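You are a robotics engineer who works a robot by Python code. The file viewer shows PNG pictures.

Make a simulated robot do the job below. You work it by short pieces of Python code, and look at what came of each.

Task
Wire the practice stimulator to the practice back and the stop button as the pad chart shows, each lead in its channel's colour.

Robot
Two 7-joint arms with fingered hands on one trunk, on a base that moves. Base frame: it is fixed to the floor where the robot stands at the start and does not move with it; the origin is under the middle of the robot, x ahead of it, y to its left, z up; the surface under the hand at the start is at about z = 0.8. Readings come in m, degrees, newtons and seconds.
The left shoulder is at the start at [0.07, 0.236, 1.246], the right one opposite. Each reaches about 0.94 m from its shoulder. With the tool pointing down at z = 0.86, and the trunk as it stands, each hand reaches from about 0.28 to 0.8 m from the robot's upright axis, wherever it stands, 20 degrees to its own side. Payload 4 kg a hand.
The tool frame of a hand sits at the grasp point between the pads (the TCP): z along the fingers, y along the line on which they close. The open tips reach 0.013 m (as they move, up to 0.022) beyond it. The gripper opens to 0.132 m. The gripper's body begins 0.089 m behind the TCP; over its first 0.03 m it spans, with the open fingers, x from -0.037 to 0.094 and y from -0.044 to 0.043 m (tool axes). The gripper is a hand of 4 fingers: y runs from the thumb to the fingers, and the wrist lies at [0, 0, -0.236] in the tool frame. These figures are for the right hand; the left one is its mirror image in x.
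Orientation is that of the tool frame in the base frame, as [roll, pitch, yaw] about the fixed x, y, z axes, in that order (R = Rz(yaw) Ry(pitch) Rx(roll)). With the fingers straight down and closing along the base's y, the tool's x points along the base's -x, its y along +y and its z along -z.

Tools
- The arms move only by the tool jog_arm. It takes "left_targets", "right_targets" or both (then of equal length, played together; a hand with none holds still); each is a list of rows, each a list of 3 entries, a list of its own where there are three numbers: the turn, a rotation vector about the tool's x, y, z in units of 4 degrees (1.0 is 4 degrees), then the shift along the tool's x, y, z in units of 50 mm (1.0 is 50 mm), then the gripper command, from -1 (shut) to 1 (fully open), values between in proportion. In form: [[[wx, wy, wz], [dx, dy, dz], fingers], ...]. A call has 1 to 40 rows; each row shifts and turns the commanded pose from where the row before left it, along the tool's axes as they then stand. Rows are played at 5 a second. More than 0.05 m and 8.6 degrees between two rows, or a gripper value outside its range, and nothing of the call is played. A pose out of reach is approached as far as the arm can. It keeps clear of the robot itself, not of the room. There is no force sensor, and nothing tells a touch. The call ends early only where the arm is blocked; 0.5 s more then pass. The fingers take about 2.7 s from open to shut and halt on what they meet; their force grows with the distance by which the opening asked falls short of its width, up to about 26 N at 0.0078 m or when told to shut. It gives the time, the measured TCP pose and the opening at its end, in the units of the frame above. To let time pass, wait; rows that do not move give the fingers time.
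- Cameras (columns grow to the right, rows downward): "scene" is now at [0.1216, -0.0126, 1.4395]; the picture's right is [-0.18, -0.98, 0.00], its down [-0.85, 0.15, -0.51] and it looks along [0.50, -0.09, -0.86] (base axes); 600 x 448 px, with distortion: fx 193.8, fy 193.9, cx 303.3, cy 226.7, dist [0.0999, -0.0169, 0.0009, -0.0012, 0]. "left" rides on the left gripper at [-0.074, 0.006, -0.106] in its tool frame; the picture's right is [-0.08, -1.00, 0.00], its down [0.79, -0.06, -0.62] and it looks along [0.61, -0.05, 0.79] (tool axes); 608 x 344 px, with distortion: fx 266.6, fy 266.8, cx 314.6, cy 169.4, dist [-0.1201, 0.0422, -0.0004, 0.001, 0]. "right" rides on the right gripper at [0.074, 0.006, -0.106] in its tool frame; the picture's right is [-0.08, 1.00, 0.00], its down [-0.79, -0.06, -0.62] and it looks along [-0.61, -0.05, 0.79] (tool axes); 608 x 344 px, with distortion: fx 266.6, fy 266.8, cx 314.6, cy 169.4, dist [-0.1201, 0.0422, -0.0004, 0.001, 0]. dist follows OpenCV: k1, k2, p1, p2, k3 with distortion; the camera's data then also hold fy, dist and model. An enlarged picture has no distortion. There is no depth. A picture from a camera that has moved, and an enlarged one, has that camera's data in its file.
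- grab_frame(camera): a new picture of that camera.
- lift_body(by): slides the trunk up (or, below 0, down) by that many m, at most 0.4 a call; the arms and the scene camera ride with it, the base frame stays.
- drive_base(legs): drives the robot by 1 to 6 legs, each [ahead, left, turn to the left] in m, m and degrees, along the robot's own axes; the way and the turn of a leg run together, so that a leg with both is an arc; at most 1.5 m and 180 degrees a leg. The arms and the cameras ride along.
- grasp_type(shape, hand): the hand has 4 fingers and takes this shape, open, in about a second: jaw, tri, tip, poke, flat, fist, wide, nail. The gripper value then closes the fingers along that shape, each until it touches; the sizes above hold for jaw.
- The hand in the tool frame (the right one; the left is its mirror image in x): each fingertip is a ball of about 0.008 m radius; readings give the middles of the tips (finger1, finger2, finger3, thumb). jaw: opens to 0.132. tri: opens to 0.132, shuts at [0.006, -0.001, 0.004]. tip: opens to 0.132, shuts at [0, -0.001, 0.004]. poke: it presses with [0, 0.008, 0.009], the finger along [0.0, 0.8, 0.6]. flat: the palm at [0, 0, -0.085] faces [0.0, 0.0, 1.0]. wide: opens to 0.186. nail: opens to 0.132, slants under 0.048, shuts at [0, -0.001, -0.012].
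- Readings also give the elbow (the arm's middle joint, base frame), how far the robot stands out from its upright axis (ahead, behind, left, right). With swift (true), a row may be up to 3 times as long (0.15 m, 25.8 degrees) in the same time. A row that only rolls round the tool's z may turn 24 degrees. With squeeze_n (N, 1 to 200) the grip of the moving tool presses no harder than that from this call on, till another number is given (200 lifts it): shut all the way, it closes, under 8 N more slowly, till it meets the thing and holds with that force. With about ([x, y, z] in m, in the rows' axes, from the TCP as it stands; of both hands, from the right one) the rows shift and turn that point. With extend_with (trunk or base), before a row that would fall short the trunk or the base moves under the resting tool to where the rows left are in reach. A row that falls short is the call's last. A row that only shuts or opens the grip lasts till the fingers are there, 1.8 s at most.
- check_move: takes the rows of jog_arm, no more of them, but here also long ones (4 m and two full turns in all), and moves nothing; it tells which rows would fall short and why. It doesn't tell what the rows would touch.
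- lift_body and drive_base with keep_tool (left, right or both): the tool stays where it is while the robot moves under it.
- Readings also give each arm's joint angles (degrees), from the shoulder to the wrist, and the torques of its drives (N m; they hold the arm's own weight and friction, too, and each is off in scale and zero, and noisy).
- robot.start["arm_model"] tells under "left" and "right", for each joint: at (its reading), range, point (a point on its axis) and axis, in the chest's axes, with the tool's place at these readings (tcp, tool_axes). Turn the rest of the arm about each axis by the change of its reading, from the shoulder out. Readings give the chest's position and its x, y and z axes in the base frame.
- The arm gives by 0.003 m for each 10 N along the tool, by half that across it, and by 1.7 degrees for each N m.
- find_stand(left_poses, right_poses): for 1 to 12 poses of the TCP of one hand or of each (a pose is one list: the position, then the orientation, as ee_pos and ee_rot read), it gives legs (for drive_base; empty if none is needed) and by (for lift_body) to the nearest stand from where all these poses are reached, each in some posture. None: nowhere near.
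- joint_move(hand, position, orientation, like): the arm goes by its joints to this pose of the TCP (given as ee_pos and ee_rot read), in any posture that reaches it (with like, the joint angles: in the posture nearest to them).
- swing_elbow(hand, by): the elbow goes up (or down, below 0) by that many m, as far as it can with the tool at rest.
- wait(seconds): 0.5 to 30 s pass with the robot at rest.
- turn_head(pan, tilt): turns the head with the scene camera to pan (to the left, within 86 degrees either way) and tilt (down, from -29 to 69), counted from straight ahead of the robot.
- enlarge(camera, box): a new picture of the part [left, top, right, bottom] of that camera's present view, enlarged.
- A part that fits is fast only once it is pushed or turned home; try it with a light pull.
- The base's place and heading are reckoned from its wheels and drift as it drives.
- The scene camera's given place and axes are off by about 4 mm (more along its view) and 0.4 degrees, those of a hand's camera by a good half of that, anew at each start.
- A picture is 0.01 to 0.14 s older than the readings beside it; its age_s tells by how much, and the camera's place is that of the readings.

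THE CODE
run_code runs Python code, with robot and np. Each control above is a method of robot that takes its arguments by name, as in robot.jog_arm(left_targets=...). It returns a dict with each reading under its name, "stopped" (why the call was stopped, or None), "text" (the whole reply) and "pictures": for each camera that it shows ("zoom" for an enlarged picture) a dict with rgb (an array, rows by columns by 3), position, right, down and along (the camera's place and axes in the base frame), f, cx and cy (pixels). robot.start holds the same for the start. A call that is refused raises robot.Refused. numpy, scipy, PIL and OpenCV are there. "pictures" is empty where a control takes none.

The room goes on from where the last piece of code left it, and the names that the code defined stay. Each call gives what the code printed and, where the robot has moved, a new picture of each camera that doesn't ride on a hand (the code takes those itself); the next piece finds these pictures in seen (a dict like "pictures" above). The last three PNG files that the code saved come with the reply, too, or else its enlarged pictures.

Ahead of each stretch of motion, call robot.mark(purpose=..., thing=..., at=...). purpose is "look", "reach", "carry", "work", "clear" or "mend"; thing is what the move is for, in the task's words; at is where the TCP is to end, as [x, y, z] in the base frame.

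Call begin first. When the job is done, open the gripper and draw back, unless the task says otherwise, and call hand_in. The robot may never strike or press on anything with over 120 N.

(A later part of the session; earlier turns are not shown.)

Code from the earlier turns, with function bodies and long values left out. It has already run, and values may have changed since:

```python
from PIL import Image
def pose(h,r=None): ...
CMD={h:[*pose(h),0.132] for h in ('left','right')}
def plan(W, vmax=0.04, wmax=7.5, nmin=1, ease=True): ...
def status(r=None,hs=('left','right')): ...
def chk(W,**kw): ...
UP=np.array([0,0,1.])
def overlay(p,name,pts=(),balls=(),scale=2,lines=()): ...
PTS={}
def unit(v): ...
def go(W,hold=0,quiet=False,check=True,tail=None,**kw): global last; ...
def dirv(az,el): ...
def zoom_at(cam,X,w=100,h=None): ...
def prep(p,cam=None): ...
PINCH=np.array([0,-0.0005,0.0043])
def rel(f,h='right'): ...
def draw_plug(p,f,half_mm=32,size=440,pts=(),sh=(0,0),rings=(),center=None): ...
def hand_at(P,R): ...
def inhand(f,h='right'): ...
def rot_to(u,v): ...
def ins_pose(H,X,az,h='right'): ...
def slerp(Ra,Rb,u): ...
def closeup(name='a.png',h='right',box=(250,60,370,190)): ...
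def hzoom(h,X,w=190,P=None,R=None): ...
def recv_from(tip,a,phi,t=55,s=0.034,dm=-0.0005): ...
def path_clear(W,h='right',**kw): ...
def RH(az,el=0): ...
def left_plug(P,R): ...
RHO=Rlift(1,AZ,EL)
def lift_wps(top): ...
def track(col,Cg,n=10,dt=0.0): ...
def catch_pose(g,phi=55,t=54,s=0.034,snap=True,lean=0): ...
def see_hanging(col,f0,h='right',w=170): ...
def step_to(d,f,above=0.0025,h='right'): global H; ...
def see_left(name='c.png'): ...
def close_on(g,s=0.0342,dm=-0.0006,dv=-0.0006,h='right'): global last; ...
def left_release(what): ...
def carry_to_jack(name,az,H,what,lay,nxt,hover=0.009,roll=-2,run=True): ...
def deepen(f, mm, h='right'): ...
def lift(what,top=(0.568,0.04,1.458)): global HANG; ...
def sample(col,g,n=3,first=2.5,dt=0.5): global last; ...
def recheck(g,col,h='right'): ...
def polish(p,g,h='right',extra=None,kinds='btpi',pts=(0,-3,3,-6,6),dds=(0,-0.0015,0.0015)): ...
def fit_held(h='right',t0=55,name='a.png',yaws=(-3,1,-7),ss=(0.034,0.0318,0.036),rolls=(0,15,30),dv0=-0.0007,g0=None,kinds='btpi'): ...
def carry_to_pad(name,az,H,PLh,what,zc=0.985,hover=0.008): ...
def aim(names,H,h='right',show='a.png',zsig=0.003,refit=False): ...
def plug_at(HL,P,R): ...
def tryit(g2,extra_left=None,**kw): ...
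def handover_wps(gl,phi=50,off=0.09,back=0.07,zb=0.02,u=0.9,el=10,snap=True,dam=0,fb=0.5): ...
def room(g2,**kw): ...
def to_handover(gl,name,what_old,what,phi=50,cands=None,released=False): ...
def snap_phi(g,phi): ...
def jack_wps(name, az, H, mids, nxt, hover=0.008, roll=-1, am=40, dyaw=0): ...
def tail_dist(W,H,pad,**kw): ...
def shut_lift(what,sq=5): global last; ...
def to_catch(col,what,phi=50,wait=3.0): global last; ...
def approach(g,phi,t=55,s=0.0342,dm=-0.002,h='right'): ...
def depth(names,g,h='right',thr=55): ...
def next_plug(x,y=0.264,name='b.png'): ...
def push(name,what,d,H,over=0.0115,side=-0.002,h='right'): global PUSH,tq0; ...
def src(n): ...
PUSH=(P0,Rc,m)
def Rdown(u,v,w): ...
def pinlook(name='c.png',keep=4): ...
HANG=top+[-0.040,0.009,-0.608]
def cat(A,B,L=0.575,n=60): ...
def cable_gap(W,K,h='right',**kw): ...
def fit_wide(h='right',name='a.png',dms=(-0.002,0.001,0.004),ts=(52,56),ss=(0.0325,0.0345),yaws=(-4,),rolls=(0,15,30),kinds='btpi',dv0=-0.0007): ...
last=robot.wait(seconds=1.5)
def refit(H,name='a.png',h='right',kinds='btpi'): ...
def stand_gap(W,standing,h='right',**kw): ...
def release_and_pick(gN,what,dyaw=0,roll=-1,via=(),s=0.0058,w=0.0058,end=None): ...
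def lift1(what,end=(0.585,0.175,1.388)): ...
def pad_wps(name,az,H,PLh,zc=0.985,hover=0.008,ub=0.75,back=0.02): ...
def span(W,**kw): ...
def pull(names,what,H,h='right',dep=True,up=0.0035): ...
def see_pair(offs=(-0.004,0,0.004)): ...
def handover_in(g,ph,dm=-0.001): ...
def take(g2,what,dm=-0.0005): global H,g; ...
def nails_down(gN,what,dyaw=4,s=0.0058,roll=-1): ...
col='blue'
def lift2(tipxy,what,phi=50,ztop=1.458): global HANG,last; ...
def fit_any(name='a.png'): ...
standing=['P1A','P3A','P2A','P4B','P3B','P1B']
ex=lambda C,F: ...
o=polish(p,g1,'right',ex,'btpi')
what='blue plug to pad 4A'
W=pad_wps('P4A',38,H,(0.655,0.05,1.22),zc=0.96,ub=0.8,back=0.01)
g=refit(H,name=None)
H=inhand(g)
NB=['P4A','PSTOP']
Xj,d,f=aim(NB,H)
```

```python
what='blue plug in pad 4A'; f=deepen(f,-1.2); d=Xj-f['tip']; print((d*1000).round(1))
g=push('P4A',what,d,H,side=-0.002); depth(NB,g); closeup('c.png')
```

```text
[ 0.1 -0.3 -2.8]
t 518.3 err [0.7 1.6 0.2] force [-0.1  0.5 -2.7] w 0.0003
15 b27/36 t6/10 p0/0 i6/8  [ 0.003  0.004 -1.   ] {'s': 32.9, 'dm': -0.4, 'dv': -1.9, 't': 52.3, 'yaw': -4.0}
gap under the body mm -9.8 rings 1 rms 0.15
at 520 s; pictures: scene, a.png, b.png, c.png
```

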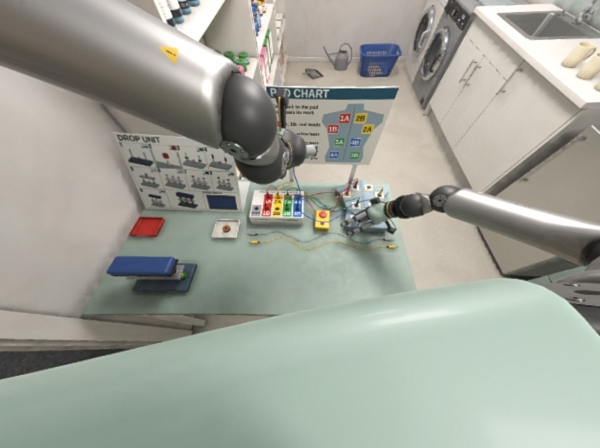

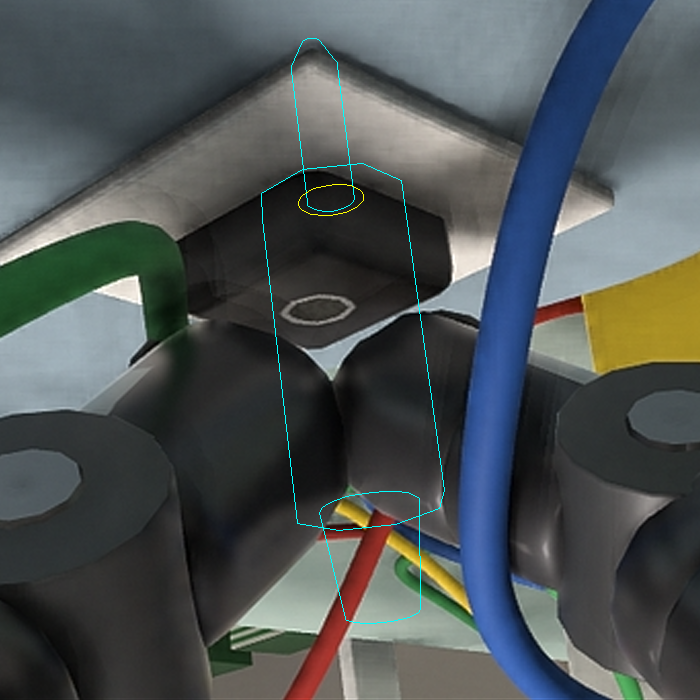

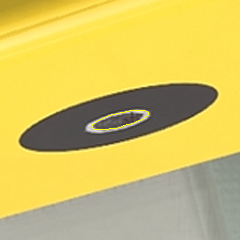

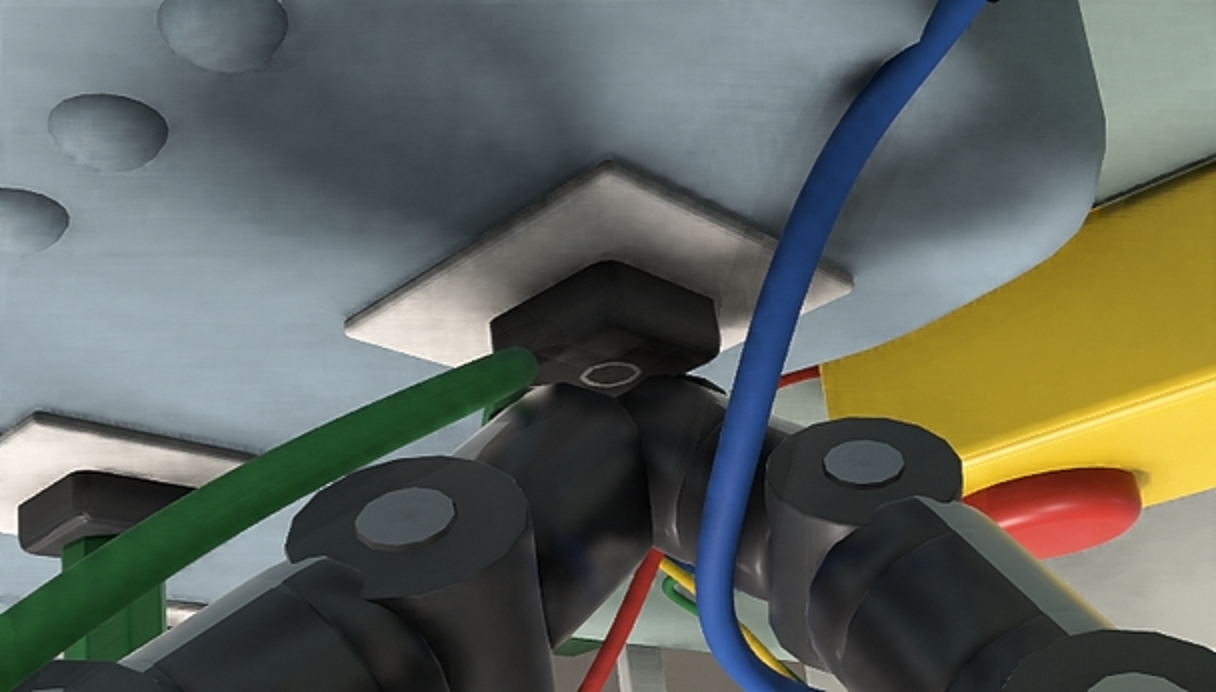

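```python
status(); pinlook('d.png')
Image.fromarray(robot.grab_frame(camera='right')['pictures']['right']['rgb']).resize((1216,688),Image.LANCZOS).save('a.png')
overlay(prep(zoom_at('scene',np.array([0.66,-0.14,0.87]),130)),'b.png')
overlay(hzoom('left',np.array([0.65,-0.16,0.87]),260),'c.png')
```

```text
t 518.3 stopped None chest [0.1037, -0.0001, 1.3502]
left [0.6527 0.052  1.2203] err mm [-2.3  2.   0.3] deg [ 0.2  0.2 -0.2] w 0.0001 q [130.2, 8.4, -115.2, 125.5, -55.7, -35.5, -86.6]
    tips [[-23.0, 80.5, 2.1], [0.4, 6.0, -10.4], [23.2, 89.5, -2.6], [-0.1, -8.6, -13.3]] tq [14.82, 2.06, 6.1, -4.01, -0.15, -0.93, -0.23]
right [ 0.6863 -0.1894  0.8648] err mm [0.7 1.6 0.2] deg [ 0.4 -0.1 -0.4] w 0.0003 q [25.5, 69.0, -53.5, 100.0, -32.9, -4.0, -26.9]
    tips [[22.8, 101.1, -10.6], [0.3, 5.3, 5.6], [-23.3, 99.4, -9.6], [0.3, -9.0, 3.0]] tq [10.99, 9.65, 4.79, 1.57, 0.8, 0.55, 0.18]
left tips [[0.4, 6.0, -10.4], [-0.1, -8.6, -13.3]]
at 520 s; pictures: a.png, b.png, c.png
```

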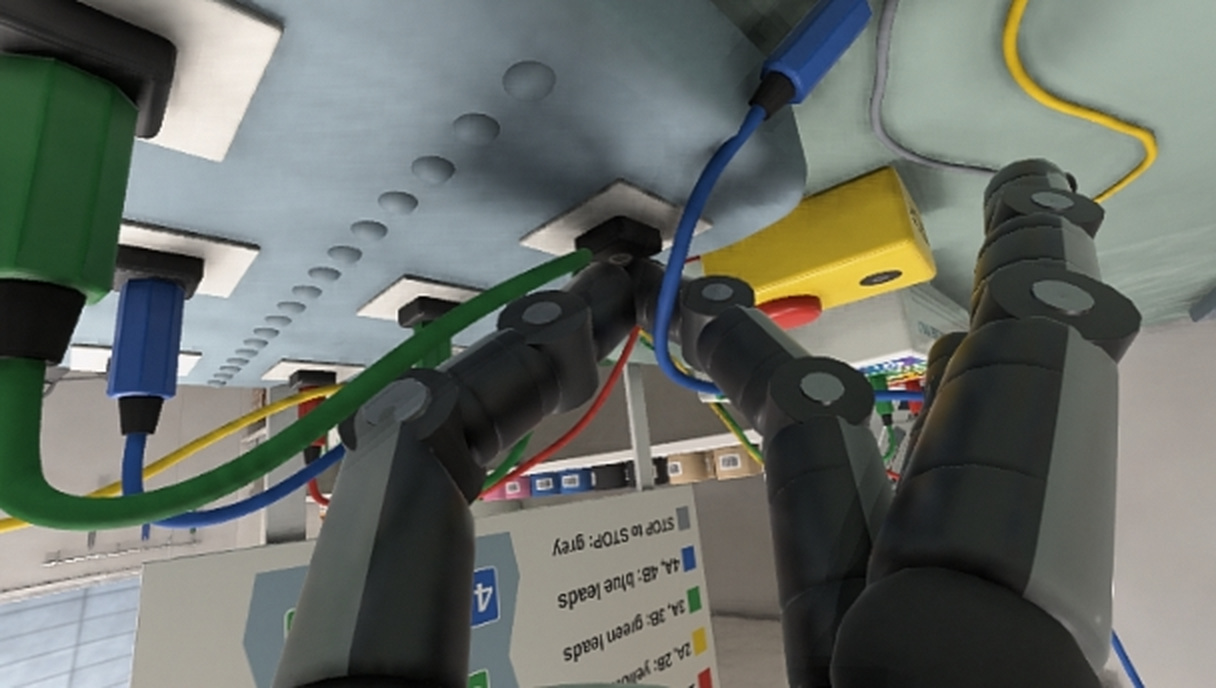

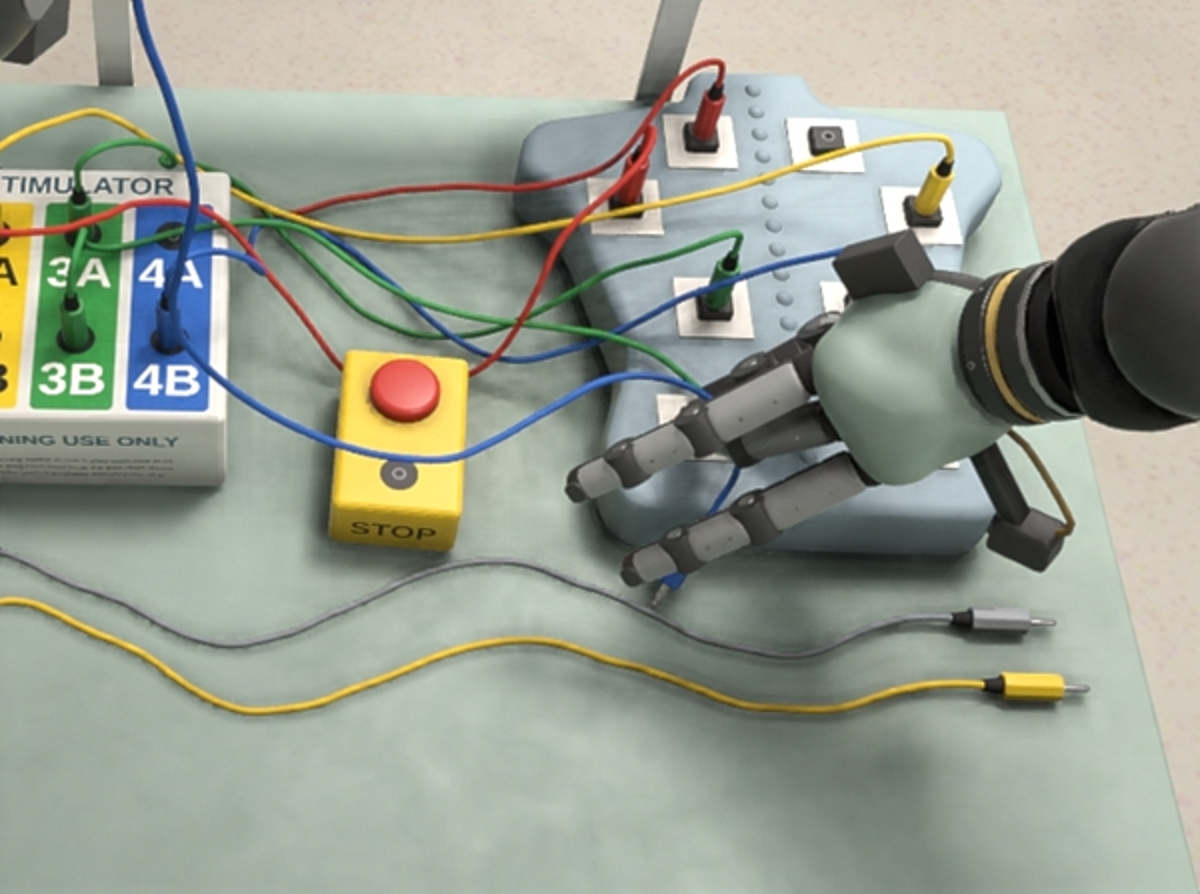

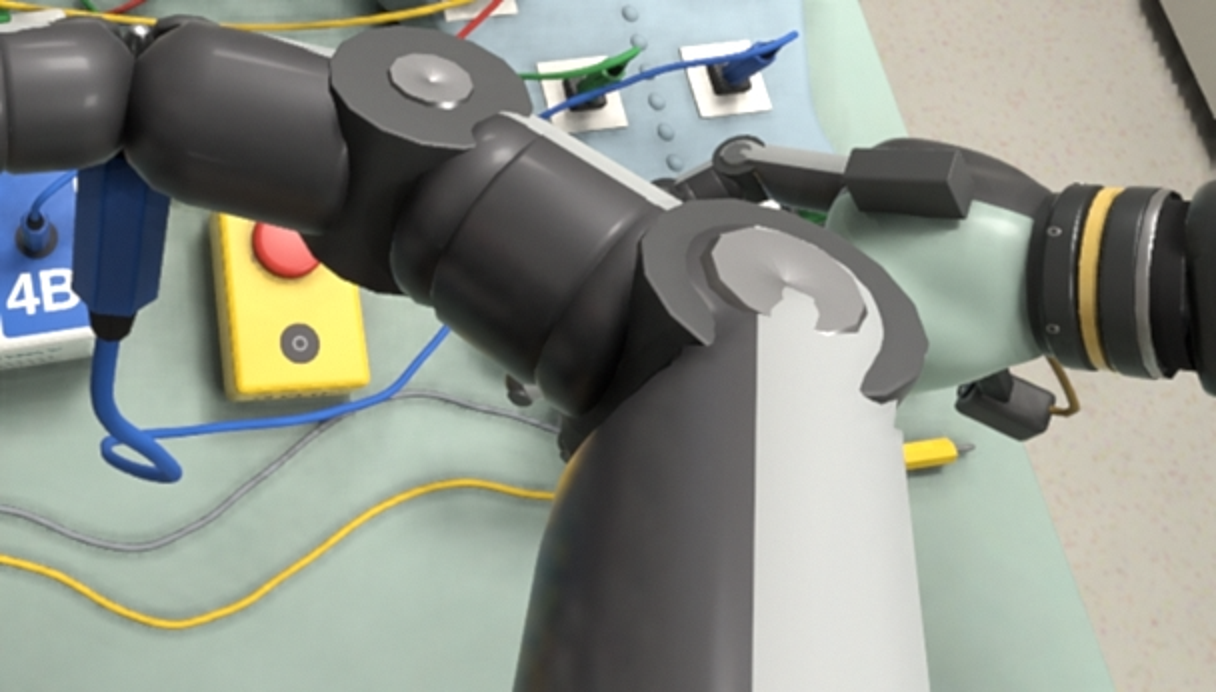

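```python
Pc,Rc,_=CMD['right']; m=PUSH[2]
rw=[(Pc+UP*0.012,Rc,0.03),(Pc+UP*0.016-m*0.005,Rc,0.05),(Pc+UP*0.03-m*0.035+[0.012,-0.01,0],Rc,0.05),(Pc+UP*0.075-m*0.075+[0.012,-0.01,0],Rc,0.05)]
W={'right':rw}; pp,rr=plan(W,vmax=0.012)[1]['right']
print([int(1000*min((np.hypot(np.linalg.norm(X[:,:2]-PTS[n][:2],axis=1),np.maximum(0,X[:,2]-PTS[n][2]-0.055))-r-0.003).min() for n in standing)) for X,r in (hand_at(P,R) for P,R in zip(pp,rr))], rw[-1][0])
```

```text
[23, 26, 21, 15, 8, 6, 7, 10, 16, 22, 29, 33] [ 0.6484 -0.2576  0.9396]
at 520 s; pictures: none, as the robot has not moved
```

```python
rw=[(Pc+UP*0.012,Rc,0.03),(Pc+UP*0.025,Rc,0.06),(Pc+UP*0.085-m*0.025+[0.008,-0.008,0],Rc,0.06)]
robot.mark(purpose='mend',thing='slipped blue plug',at=rw[-1][0].tolist())
go({'right':rw},vmax=0.012,quiet=True)
Image.fromarray(robot.grab_frame(camera='right')['pictures']['right']['rgb']).resize((1216,688),Image.LANCZOS).save('a.png')
overlay(prep(zoom_at('scene',np.array([0.66,-0.14,0.87]),130)),'b.png'); pinlook()
```

```text
left tips [[0.4, 6.0, -10.4], [-0.1, -8.6, -13.3]]
at 522 s; pictures: scene, a.png, b.png, c.png
```

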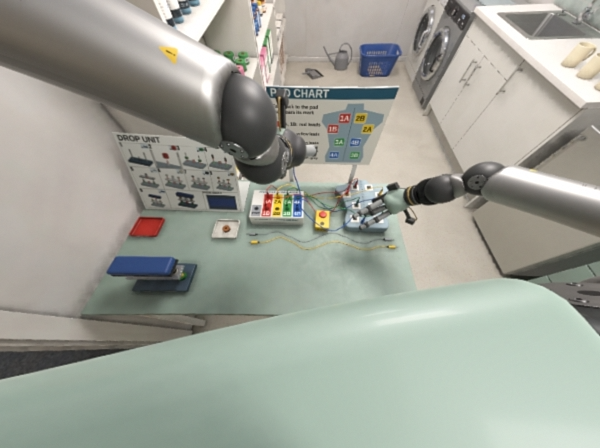

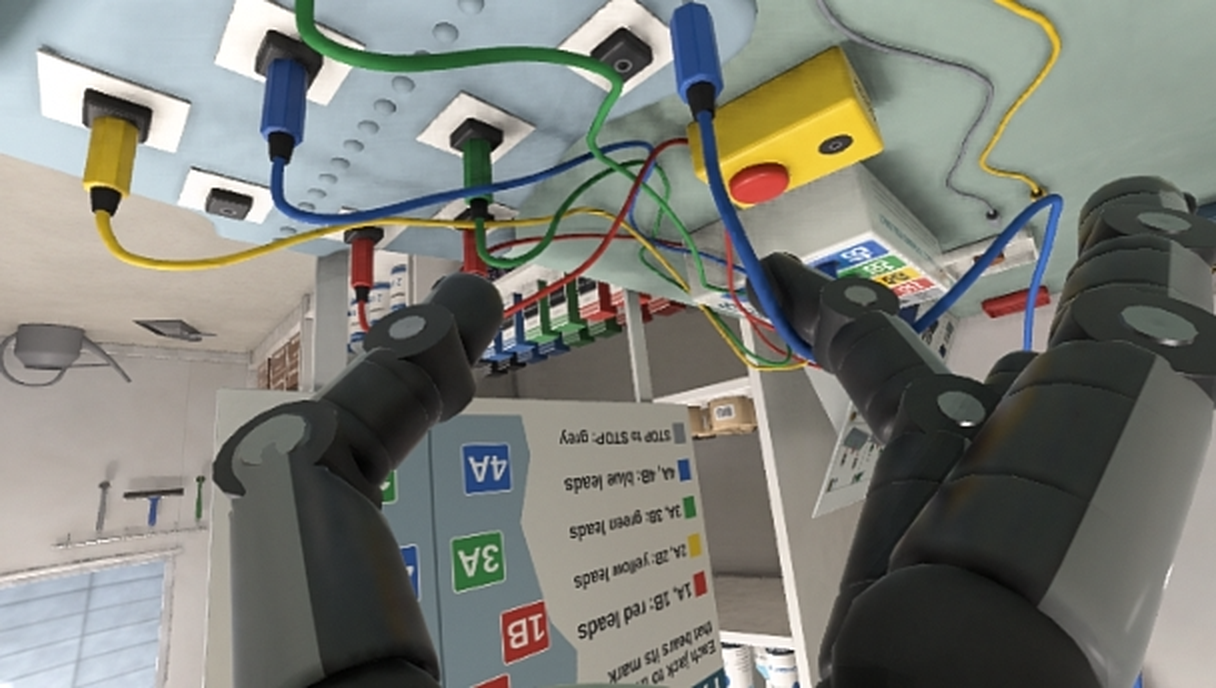

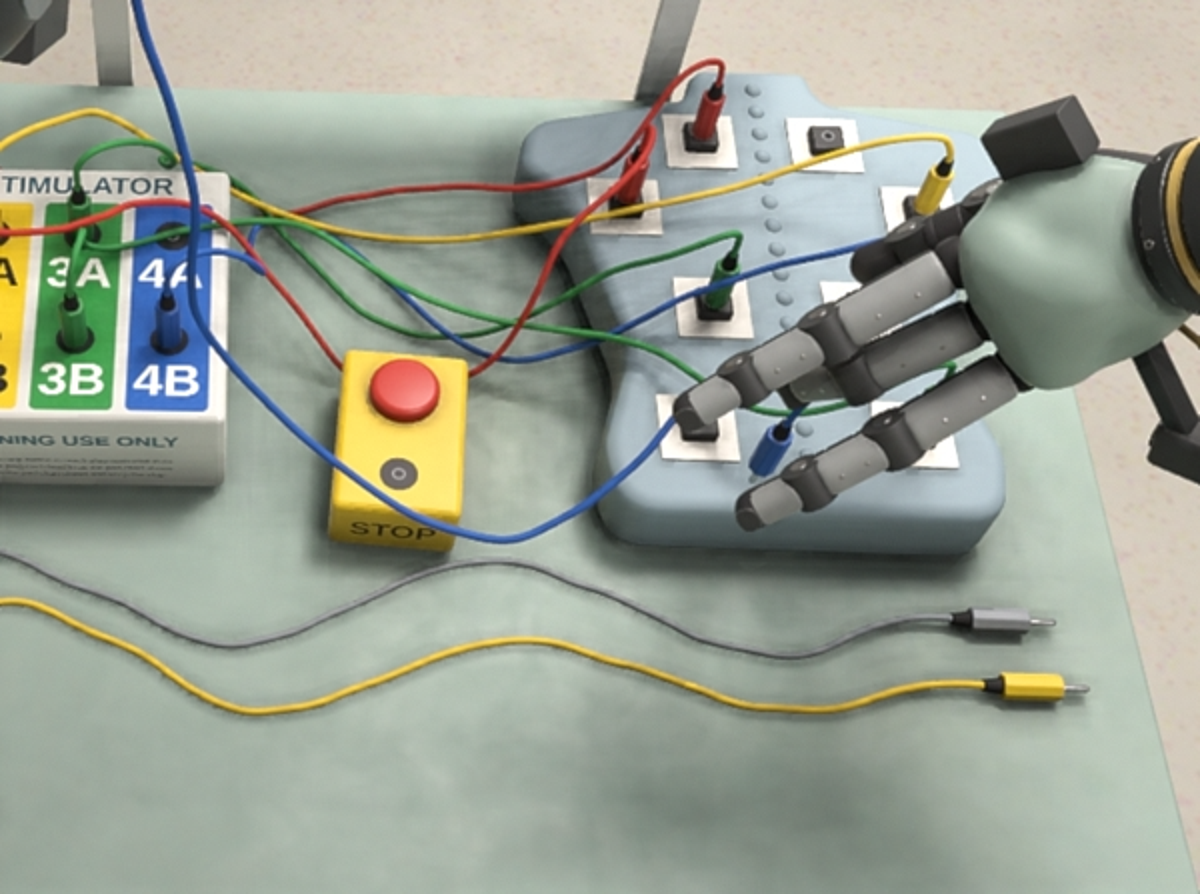

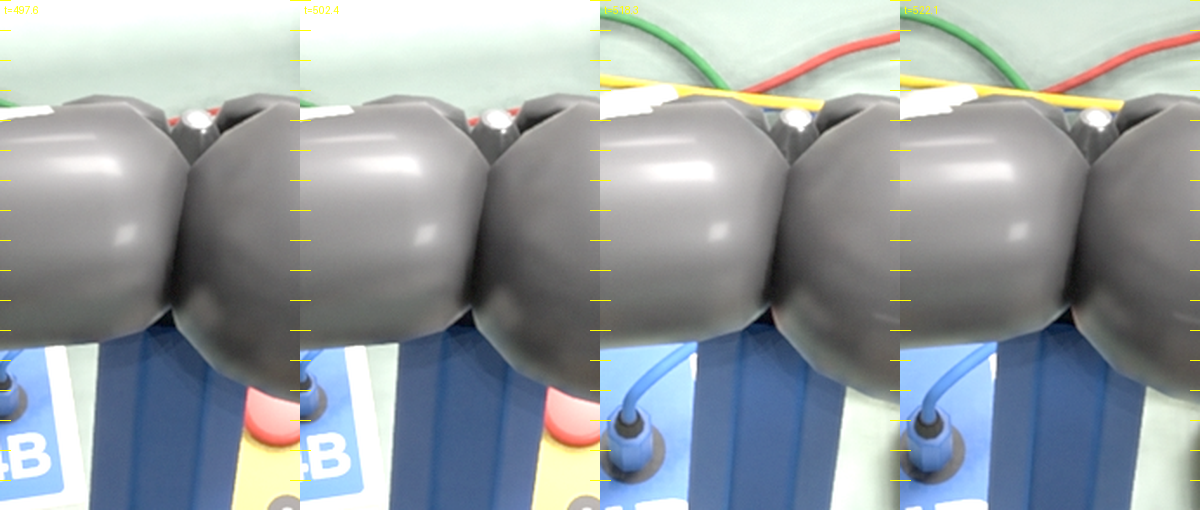

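```python
Pc,Rc,_=CMD['right']; Pl,Rl,_=CMD['left']
Rv=rot_to(Rc[:,2],unit(-UP-m*0.12+dirv(128+14,0)*-0.2))@Rc; print(Rv.round(2))
rw=[(np.array([0.605,-0.16,0.957]),Rc,0.06),(np.array([0.545,-0.115,0.945]),slerp(Rc,Rv,0.3),0.07),(np.array([0.525,-0.10,0.915]),Rv,0.12)]
lw=[(Pl+(np.array([0.575,0.05,1.33])-Pl)*u,RHO,0) for u in (0.45,0.85,1.0)]
W={'right':rw,'left':lw}; path_clear(W,vmax=0.018,wmax=6); r=chk(W,vmax=0.018,wmax=6)
robot.mark(purpose='mend',thing='slipped blue plug',at=rw[-1][0].tolist())
go(W,vmax=0.018,wmax=6,quiet=True)
Image.fromarray(robot.grab_frame(camera='right')['pictures']['right']['rgb']).resize((1216,688),Image.LANCZOS).save('a.png')
overlay(prep(zoom_at('scene',np.array([0.55,-0.04,0.87]),150)),'b.png'); pinlook()
```

```text
[[-0.68 -0.72  0.08]
 [-0.72  0.66 -0.21]
 [ 0.1  -0.2  -0.98]]
max x 0.705 min z 0.888 hands gap 98 rows 18
18 rows: every row is in reach
left fingertips at the last pose, as now bent (base frame): [[0.602, 0.129, 1.348], [0.566, 0.06, 1.336], [0.576, 0.143, 1.312], [0.562, 0.045, 1.337]]
right fingertips at the last pose, as now bent (base frame): [[0.437, -0.046, 0.907], [0.5, -0.076, 0.901], [0.47, -0.015, 0.901], [0.555, -0.127, 0.917]]
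left tips [[0.4, 6.0, -10.4], [-0.1, -8.6, -13.3]]
at 527 s; pictures: scene, a.png, b.png, c.png
```

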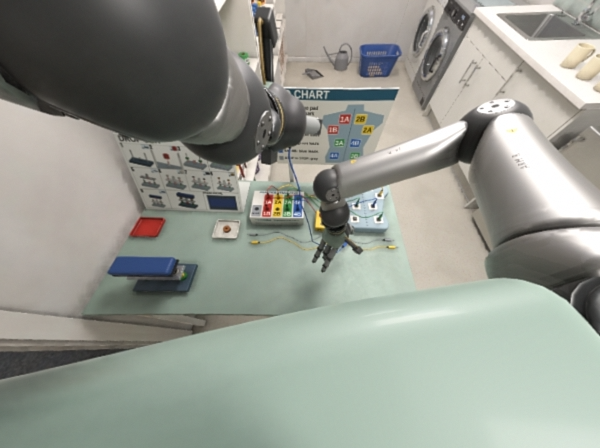

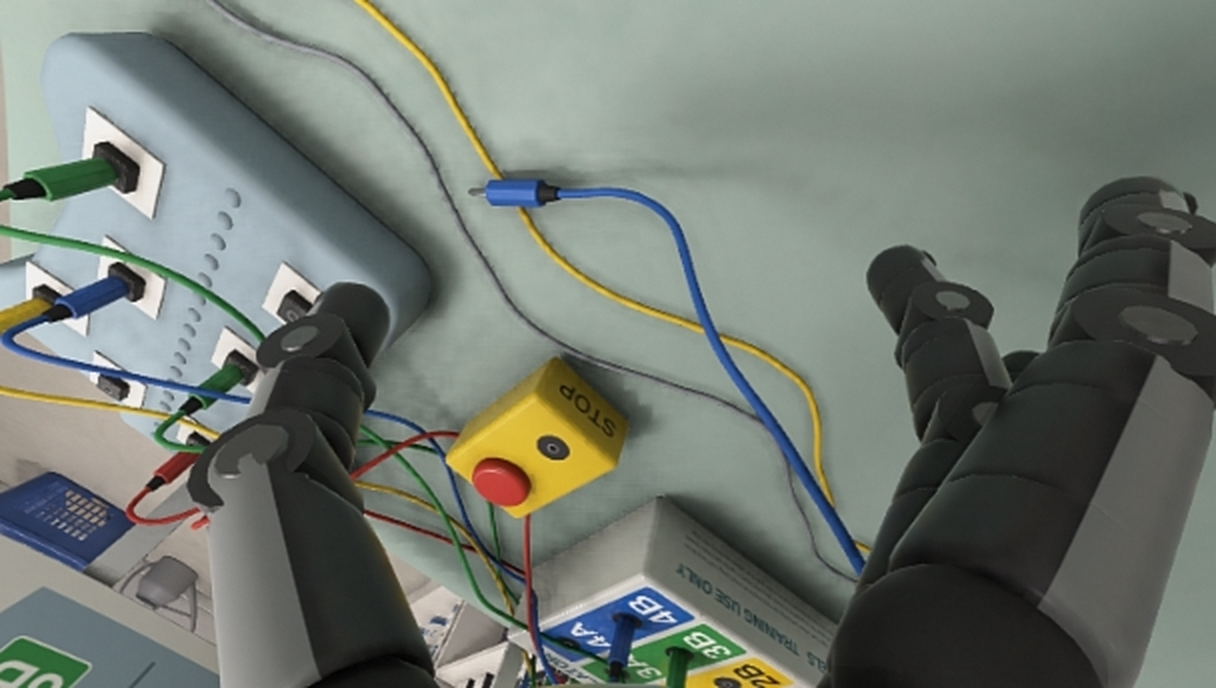

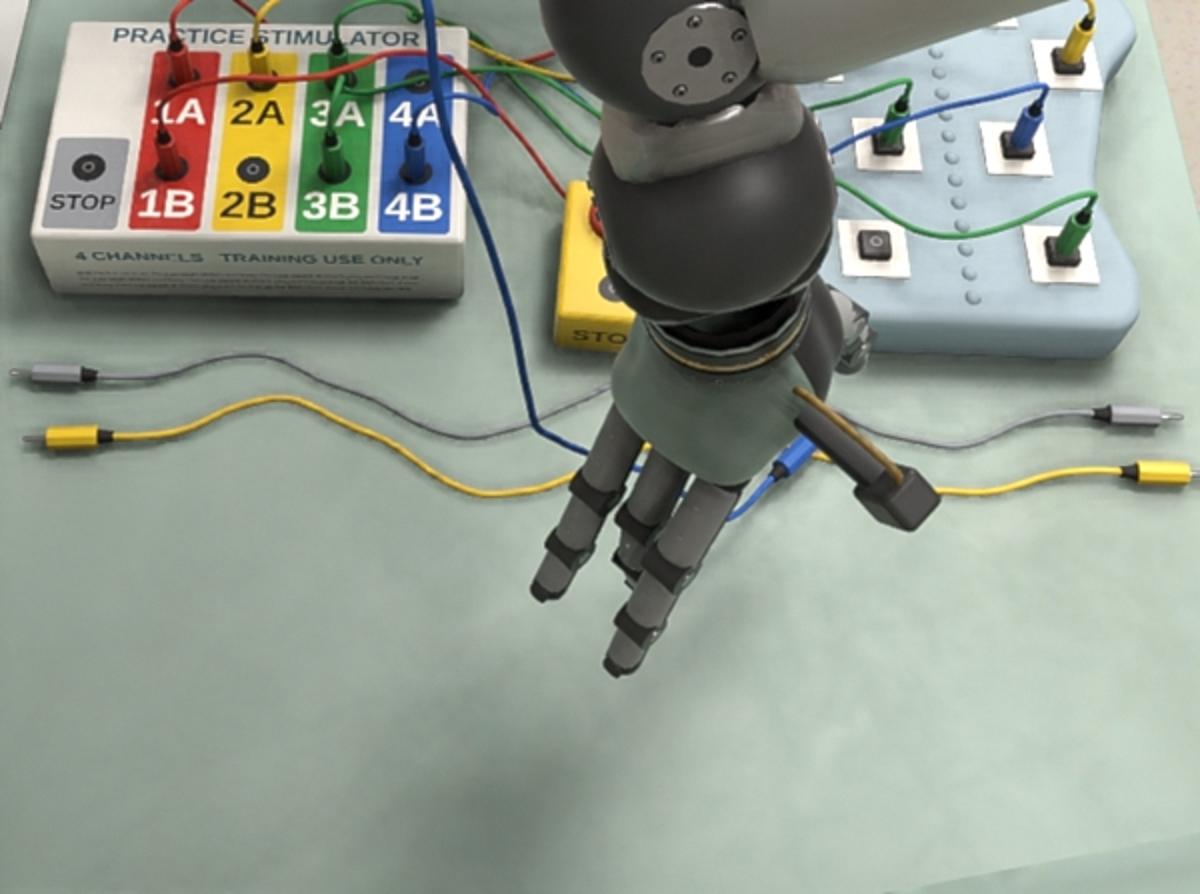

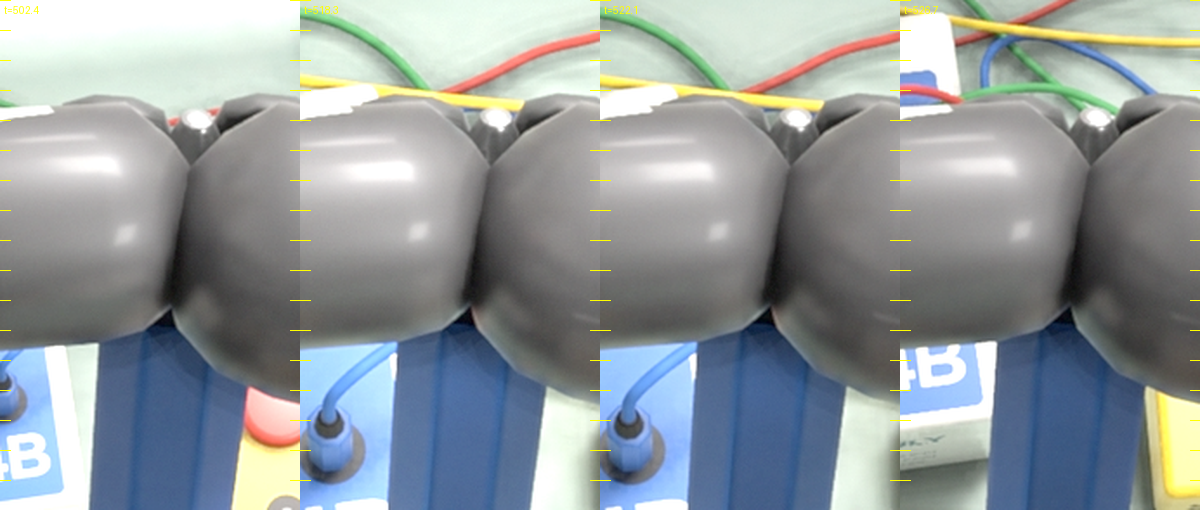

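```python
Pc,Rc,_=CMD['right']; Pl,Rl,_=CMD['left']
Pr,Rr,m_=recv_from(np.array([0.535,0.05,0.823]),-UP,50,54.5,0.036); Pm=np.array([0.485,-0.125,0.945])
rw=[(np.array([0.49,-0.125,0.945]),slerp(Rc,Rr,0.25),0.09),(Pm,slerp(Rc,Rr,0.6),0.05),(Pm,Rr,0.024),(Pm,Rr,0.024),(Pm,Rr,0.024)]
lw=[(np.array([0.574,0.055,1.338]),RHO,0),(np.array([0.573,0.065,1.36]),RHO,0),(np.array([0.572,0.072,1.38]),RHO,0),(np.array([0.572,0.078,1.398]),RHO,0),(np.array([0.572,0.082,1.412]),RHO,0)]
W={'right':rw,'left':lw}; r=chk(W,vmax=0.009,wmax=5)
robot.mark(purpose='mend',thing='slipped blue plug',at=lw[-1][0].tolist())
go(W,vmax=0.009,wmax=5,quiet=True); pinlook()
ps=prep(zoom_at('scene',np.array([0.56,0.03,0.806]),120)); overlay(ps,'a.png',pts=[np.array([0.53,0.05,0.806])])
overlay(hzoom('right',np.array([0.54,0.03,0.82]),300),'b.png',pts=[np.array([0.53,0.05,0.80])])
```

```text
20 rows: every row is in reach
left fingertips at the last pose, as now bent (base frame): [[0.599, 0.16, 1.431], [0.563, 0.092, 1.418], [0.573, 0.175, 1.394], [0.559, 0.077, 1.419]]
right fingertips at the last pose, as now bent (base frame): [[0.393, -0.078, 0.94], [0.437, -0.078, 0.939], [0.419, -0.05, 0.965], [0.542, -0.168, 0.94]]
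left tips [[0.4, 6.0, -10.4], [-0.1, -8.6, -13.3]]
at 534 s; pictures: scene, c.png, a.png, b.png
```

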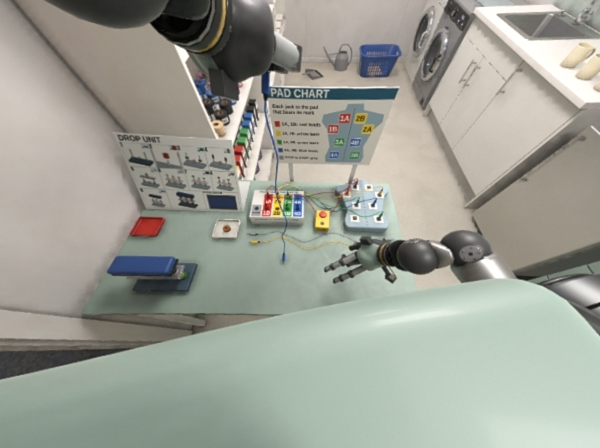

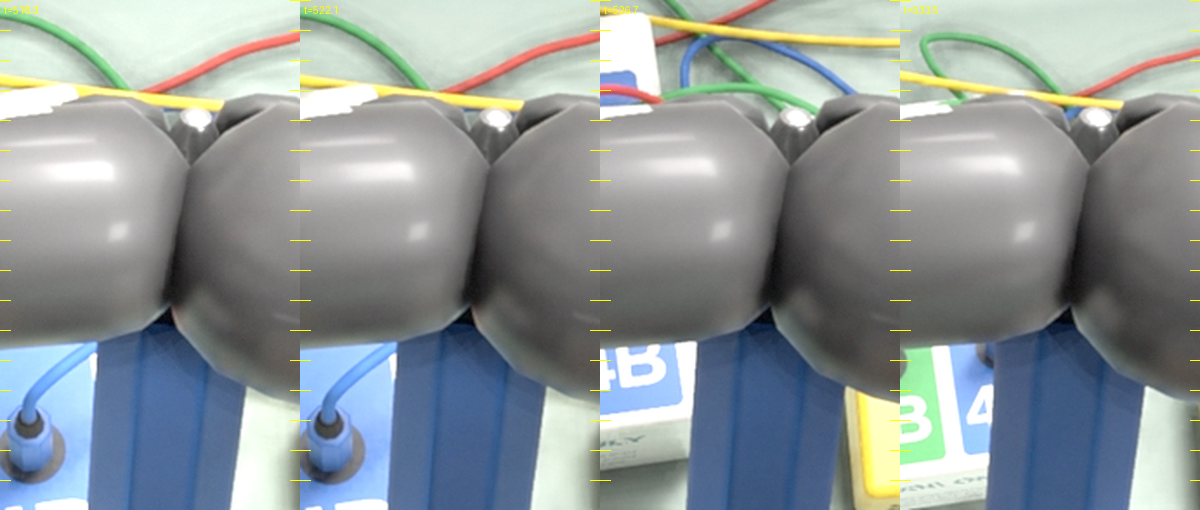

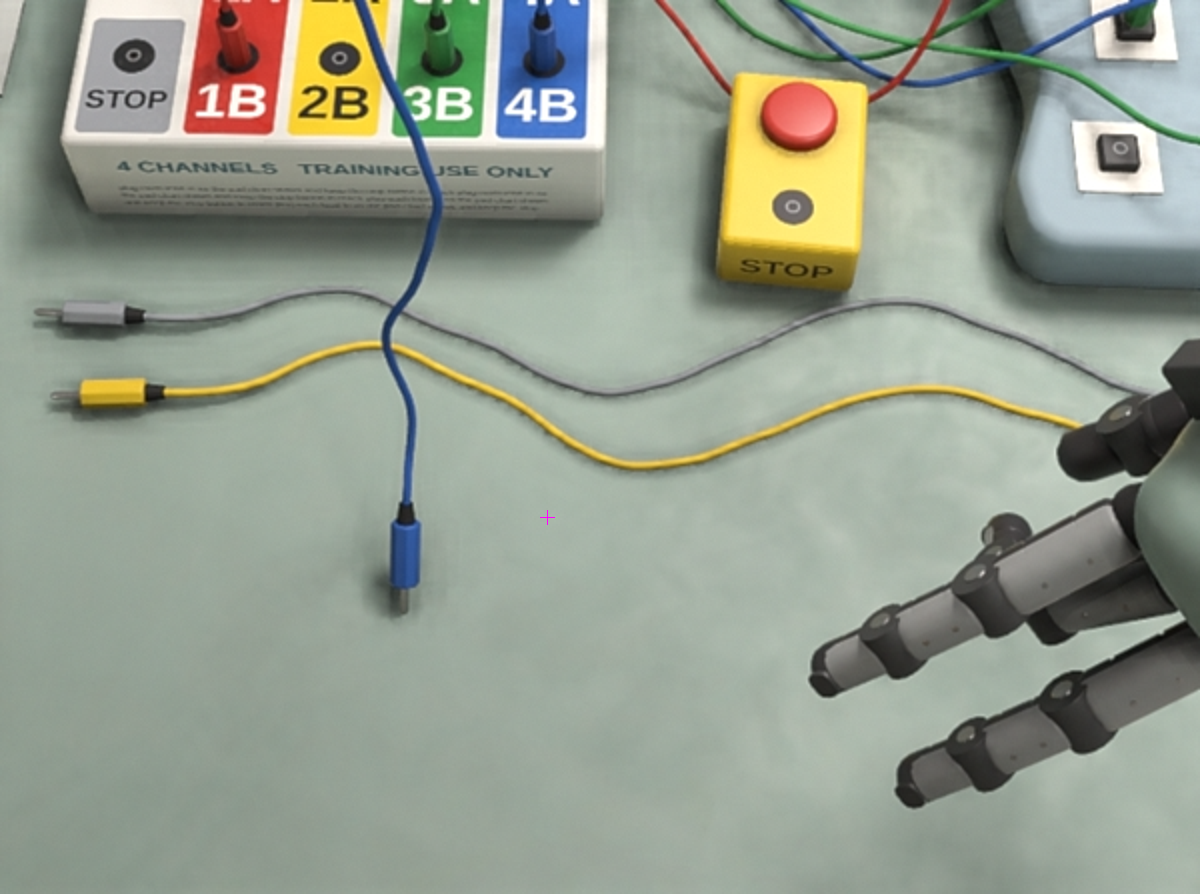

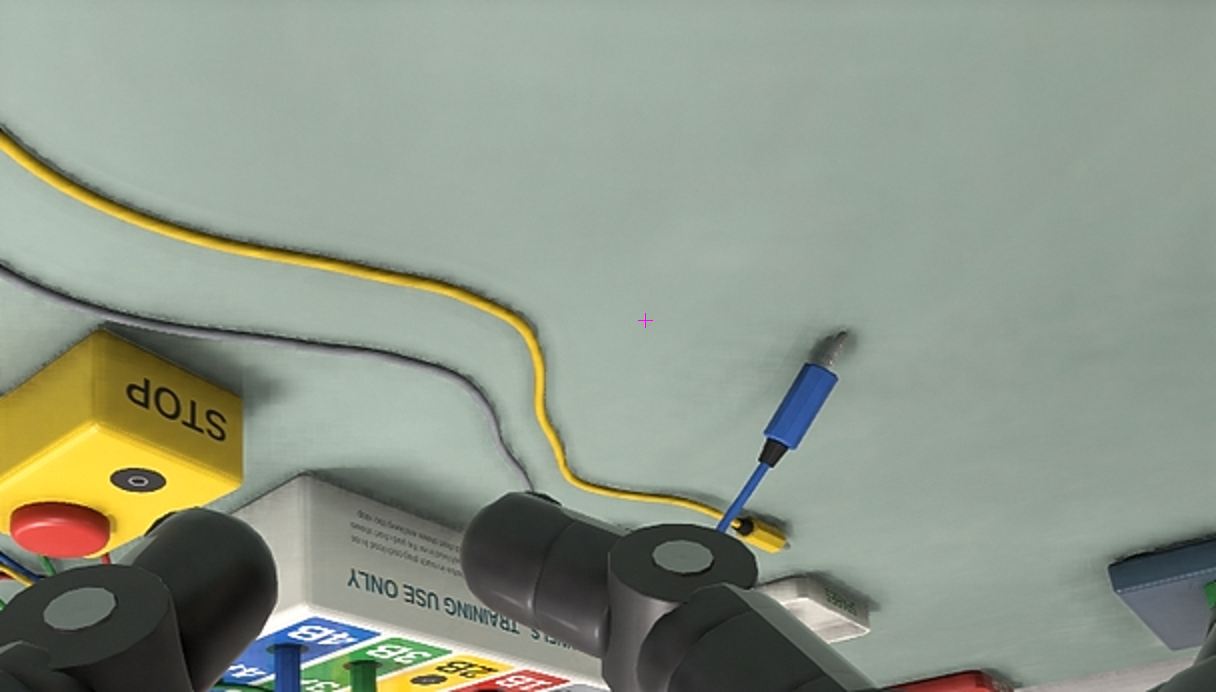

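```python
S=lift2((0.515,0.085),'hanging plug of the blue lead')
g=see_hanging(col,dict(C=HANG.copy(),a=-UP))
```

```text
gap to hanging cable 39
left tips [[0.4, 6.0, -10.4], [-0.1, -8.6, -13.3]]
537.4 [156.6, 26.8, -94.5, 127.6, -65.8, 4.0, -90.0]
538.5 [-9.5 -6.9]; 539.0 [-9.4 -7. ]; 539.5 [-9.3 -7. ]; 
blobs [0.5124 0.089  0.8468] [np.float64(0.0011226861576050825), np.float64(0.0011226861576049219)]
155 ['169/223', '48/49'] [[-0.0, -0.0], [-1.0, -0.8]] tip [0.5102 0.0906 0.8212] a [-0.124  0.08  -0.989] {'s': 33.3, 'dm': -41.2, 'dv': -5.7, 't': 53.4, 'yaw': 8.4}
at 539 s; pictures: scene, c.png, a.png
```

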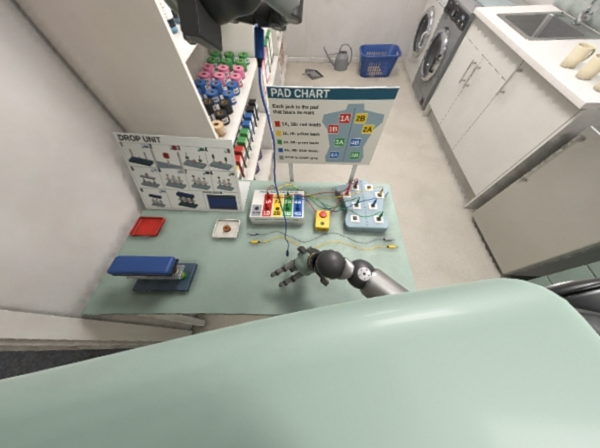

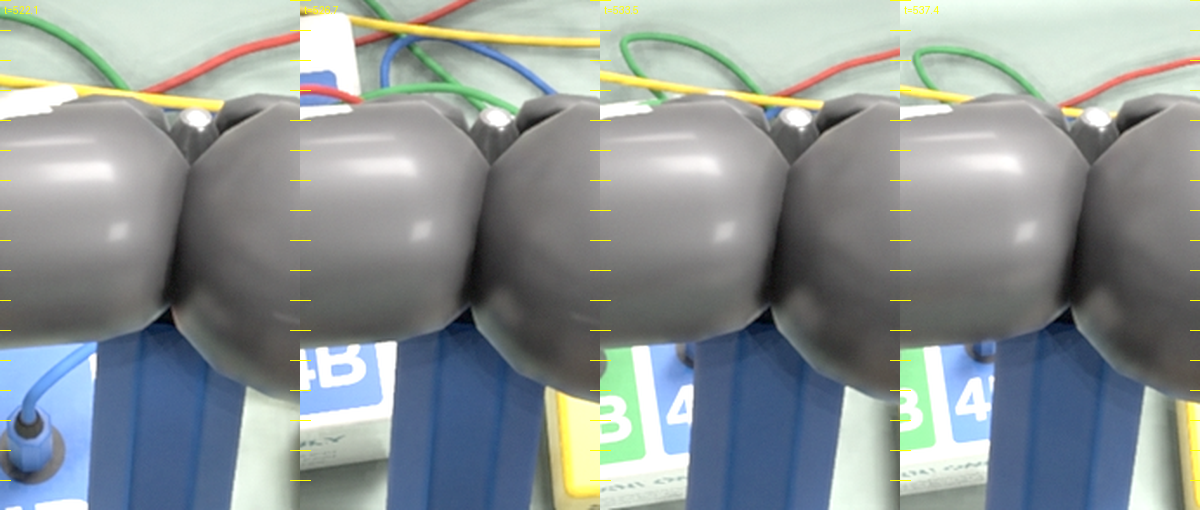

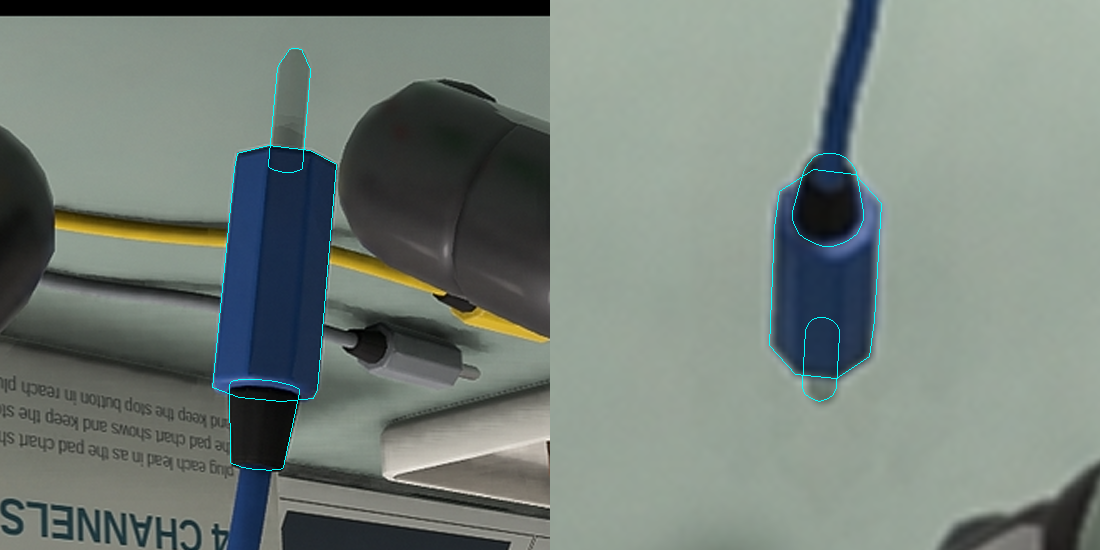

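```python
status(hs=['right']); print(last['right_elbow'])
ph=snap_phi(g,50); Pr,Rr,m_=recv_from(g['tip'],g['a'],ph,55,0.0342,-0.002); print(ph,Pr)
PP,RP=ins_pose(dict(tip=PINCH+np.array([0.574,0,0.819])*0.034,a=np.array([0.574,0,0.819])),PTS['P4A']+UP*0.008,45)
r=chk({'right':[(Pr-m_*0.016,Rr,0.024),(Pr,Rr,0.024),(Pr+[0.03,-0.05,0.09],Rr,0.024),(PP+UP*0.04,RP,0.024),(PP-UP*0.03,RP,0.024)]})
```

```text
t 539.5 stopped None chest [0.1046, 0.0007, 1.3519]
right [0.4897 0.0515 0.8577] err mm [ 3.9 -1.1 -5.1] deg [-0.7  0.6 -0.8] w 0.0249 q [-11.1, 25.7, -35.0, 124.1, -20.2, -63.1, -60.7]
    tips [[23.1, 102.7, -12.0], [-0.2, 19.5, 4.6], [-23.5, 102.5, -11.7], [0.3, -21.5, 3.0]] tq [5.04, -0.17, 0.49, 6.1, 0.6, 0.76, 0.17]
[0.2138, -0.352, 1.0297]
42.48156337880053 [0.5113 0.0849 0.8588]
17 rows: every row is in reach
right fingertips at the last pose, as now bent (base frame): [[0.599, -0.135, 0.861], [0.678, -0.174, 0.86], [0.627, -0.109, 0.887], [0.705, -0.204, 0.862]]
at 539 s; pictures: scene
```

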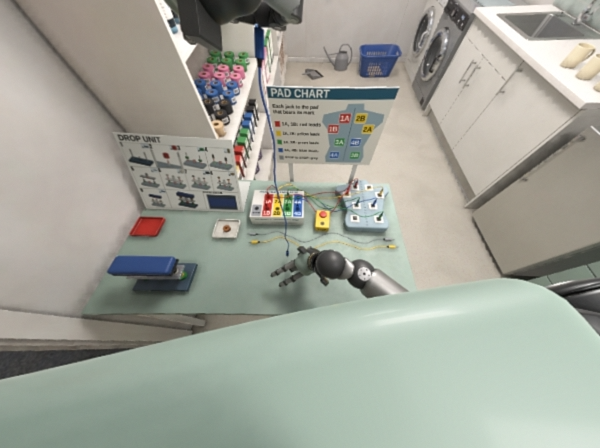

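```python
robot.mark(purpose='mend',thing='slipped blue plug',at=Pr.tolist())
approach(g,50,t=55,dm=-0.0015); g1=recheck(g,col)
p=hzoom('right',g1['C'],190); ex=lambda C,F:np.cross(F[:,2],g1['a'])/0.08
o=polish(p,g1,'right',ex,'btpi')
for x in o[:10:3]: print(round(x['score']),end=' '); rel(x)
draw_plug(p,o[0],size=800,half_mm=27).save('a.png')
P,R=pose('right'); print('roll of flats to the pinch',(np.degrees(np.arctan2(o[0]['F'][:,1]@R[:,1],o[0]['F'][:,0]@R[:,1]))+22.5)%45-22.5)
```

```text
phi 42.5
123 b96/101 t32/37 p31/43 i38/41  moved [ 0.9 -0.1  0.6] {'s': 33.6, 'dm': -2.1, 'dv': 0.1, 't': 54.5, 'yaw': -0.0}
123 {'s': 33.6, 'dm': -2.1, 'dv': 0.1, 't': 54.5, 'yaw': -0.0}
123 {'s': 33.6, 'dm': -2.1, 'dv': 0.1, 't': 54.5, 'yaw': -0.0}
123 {'s': 33.6, 'dm': -2.1, 'dv': 0.1, 't': 54.5, 'yaw': -0.0}
123 {'s': 33.6, 'dm': -2.1, 'dv': 0.1, 't': 54.5, 'yaw': -0.0}
roll of flats to the pinch -4.696163951071156
at 541 s; pictures: scene, b.png, a.png
```

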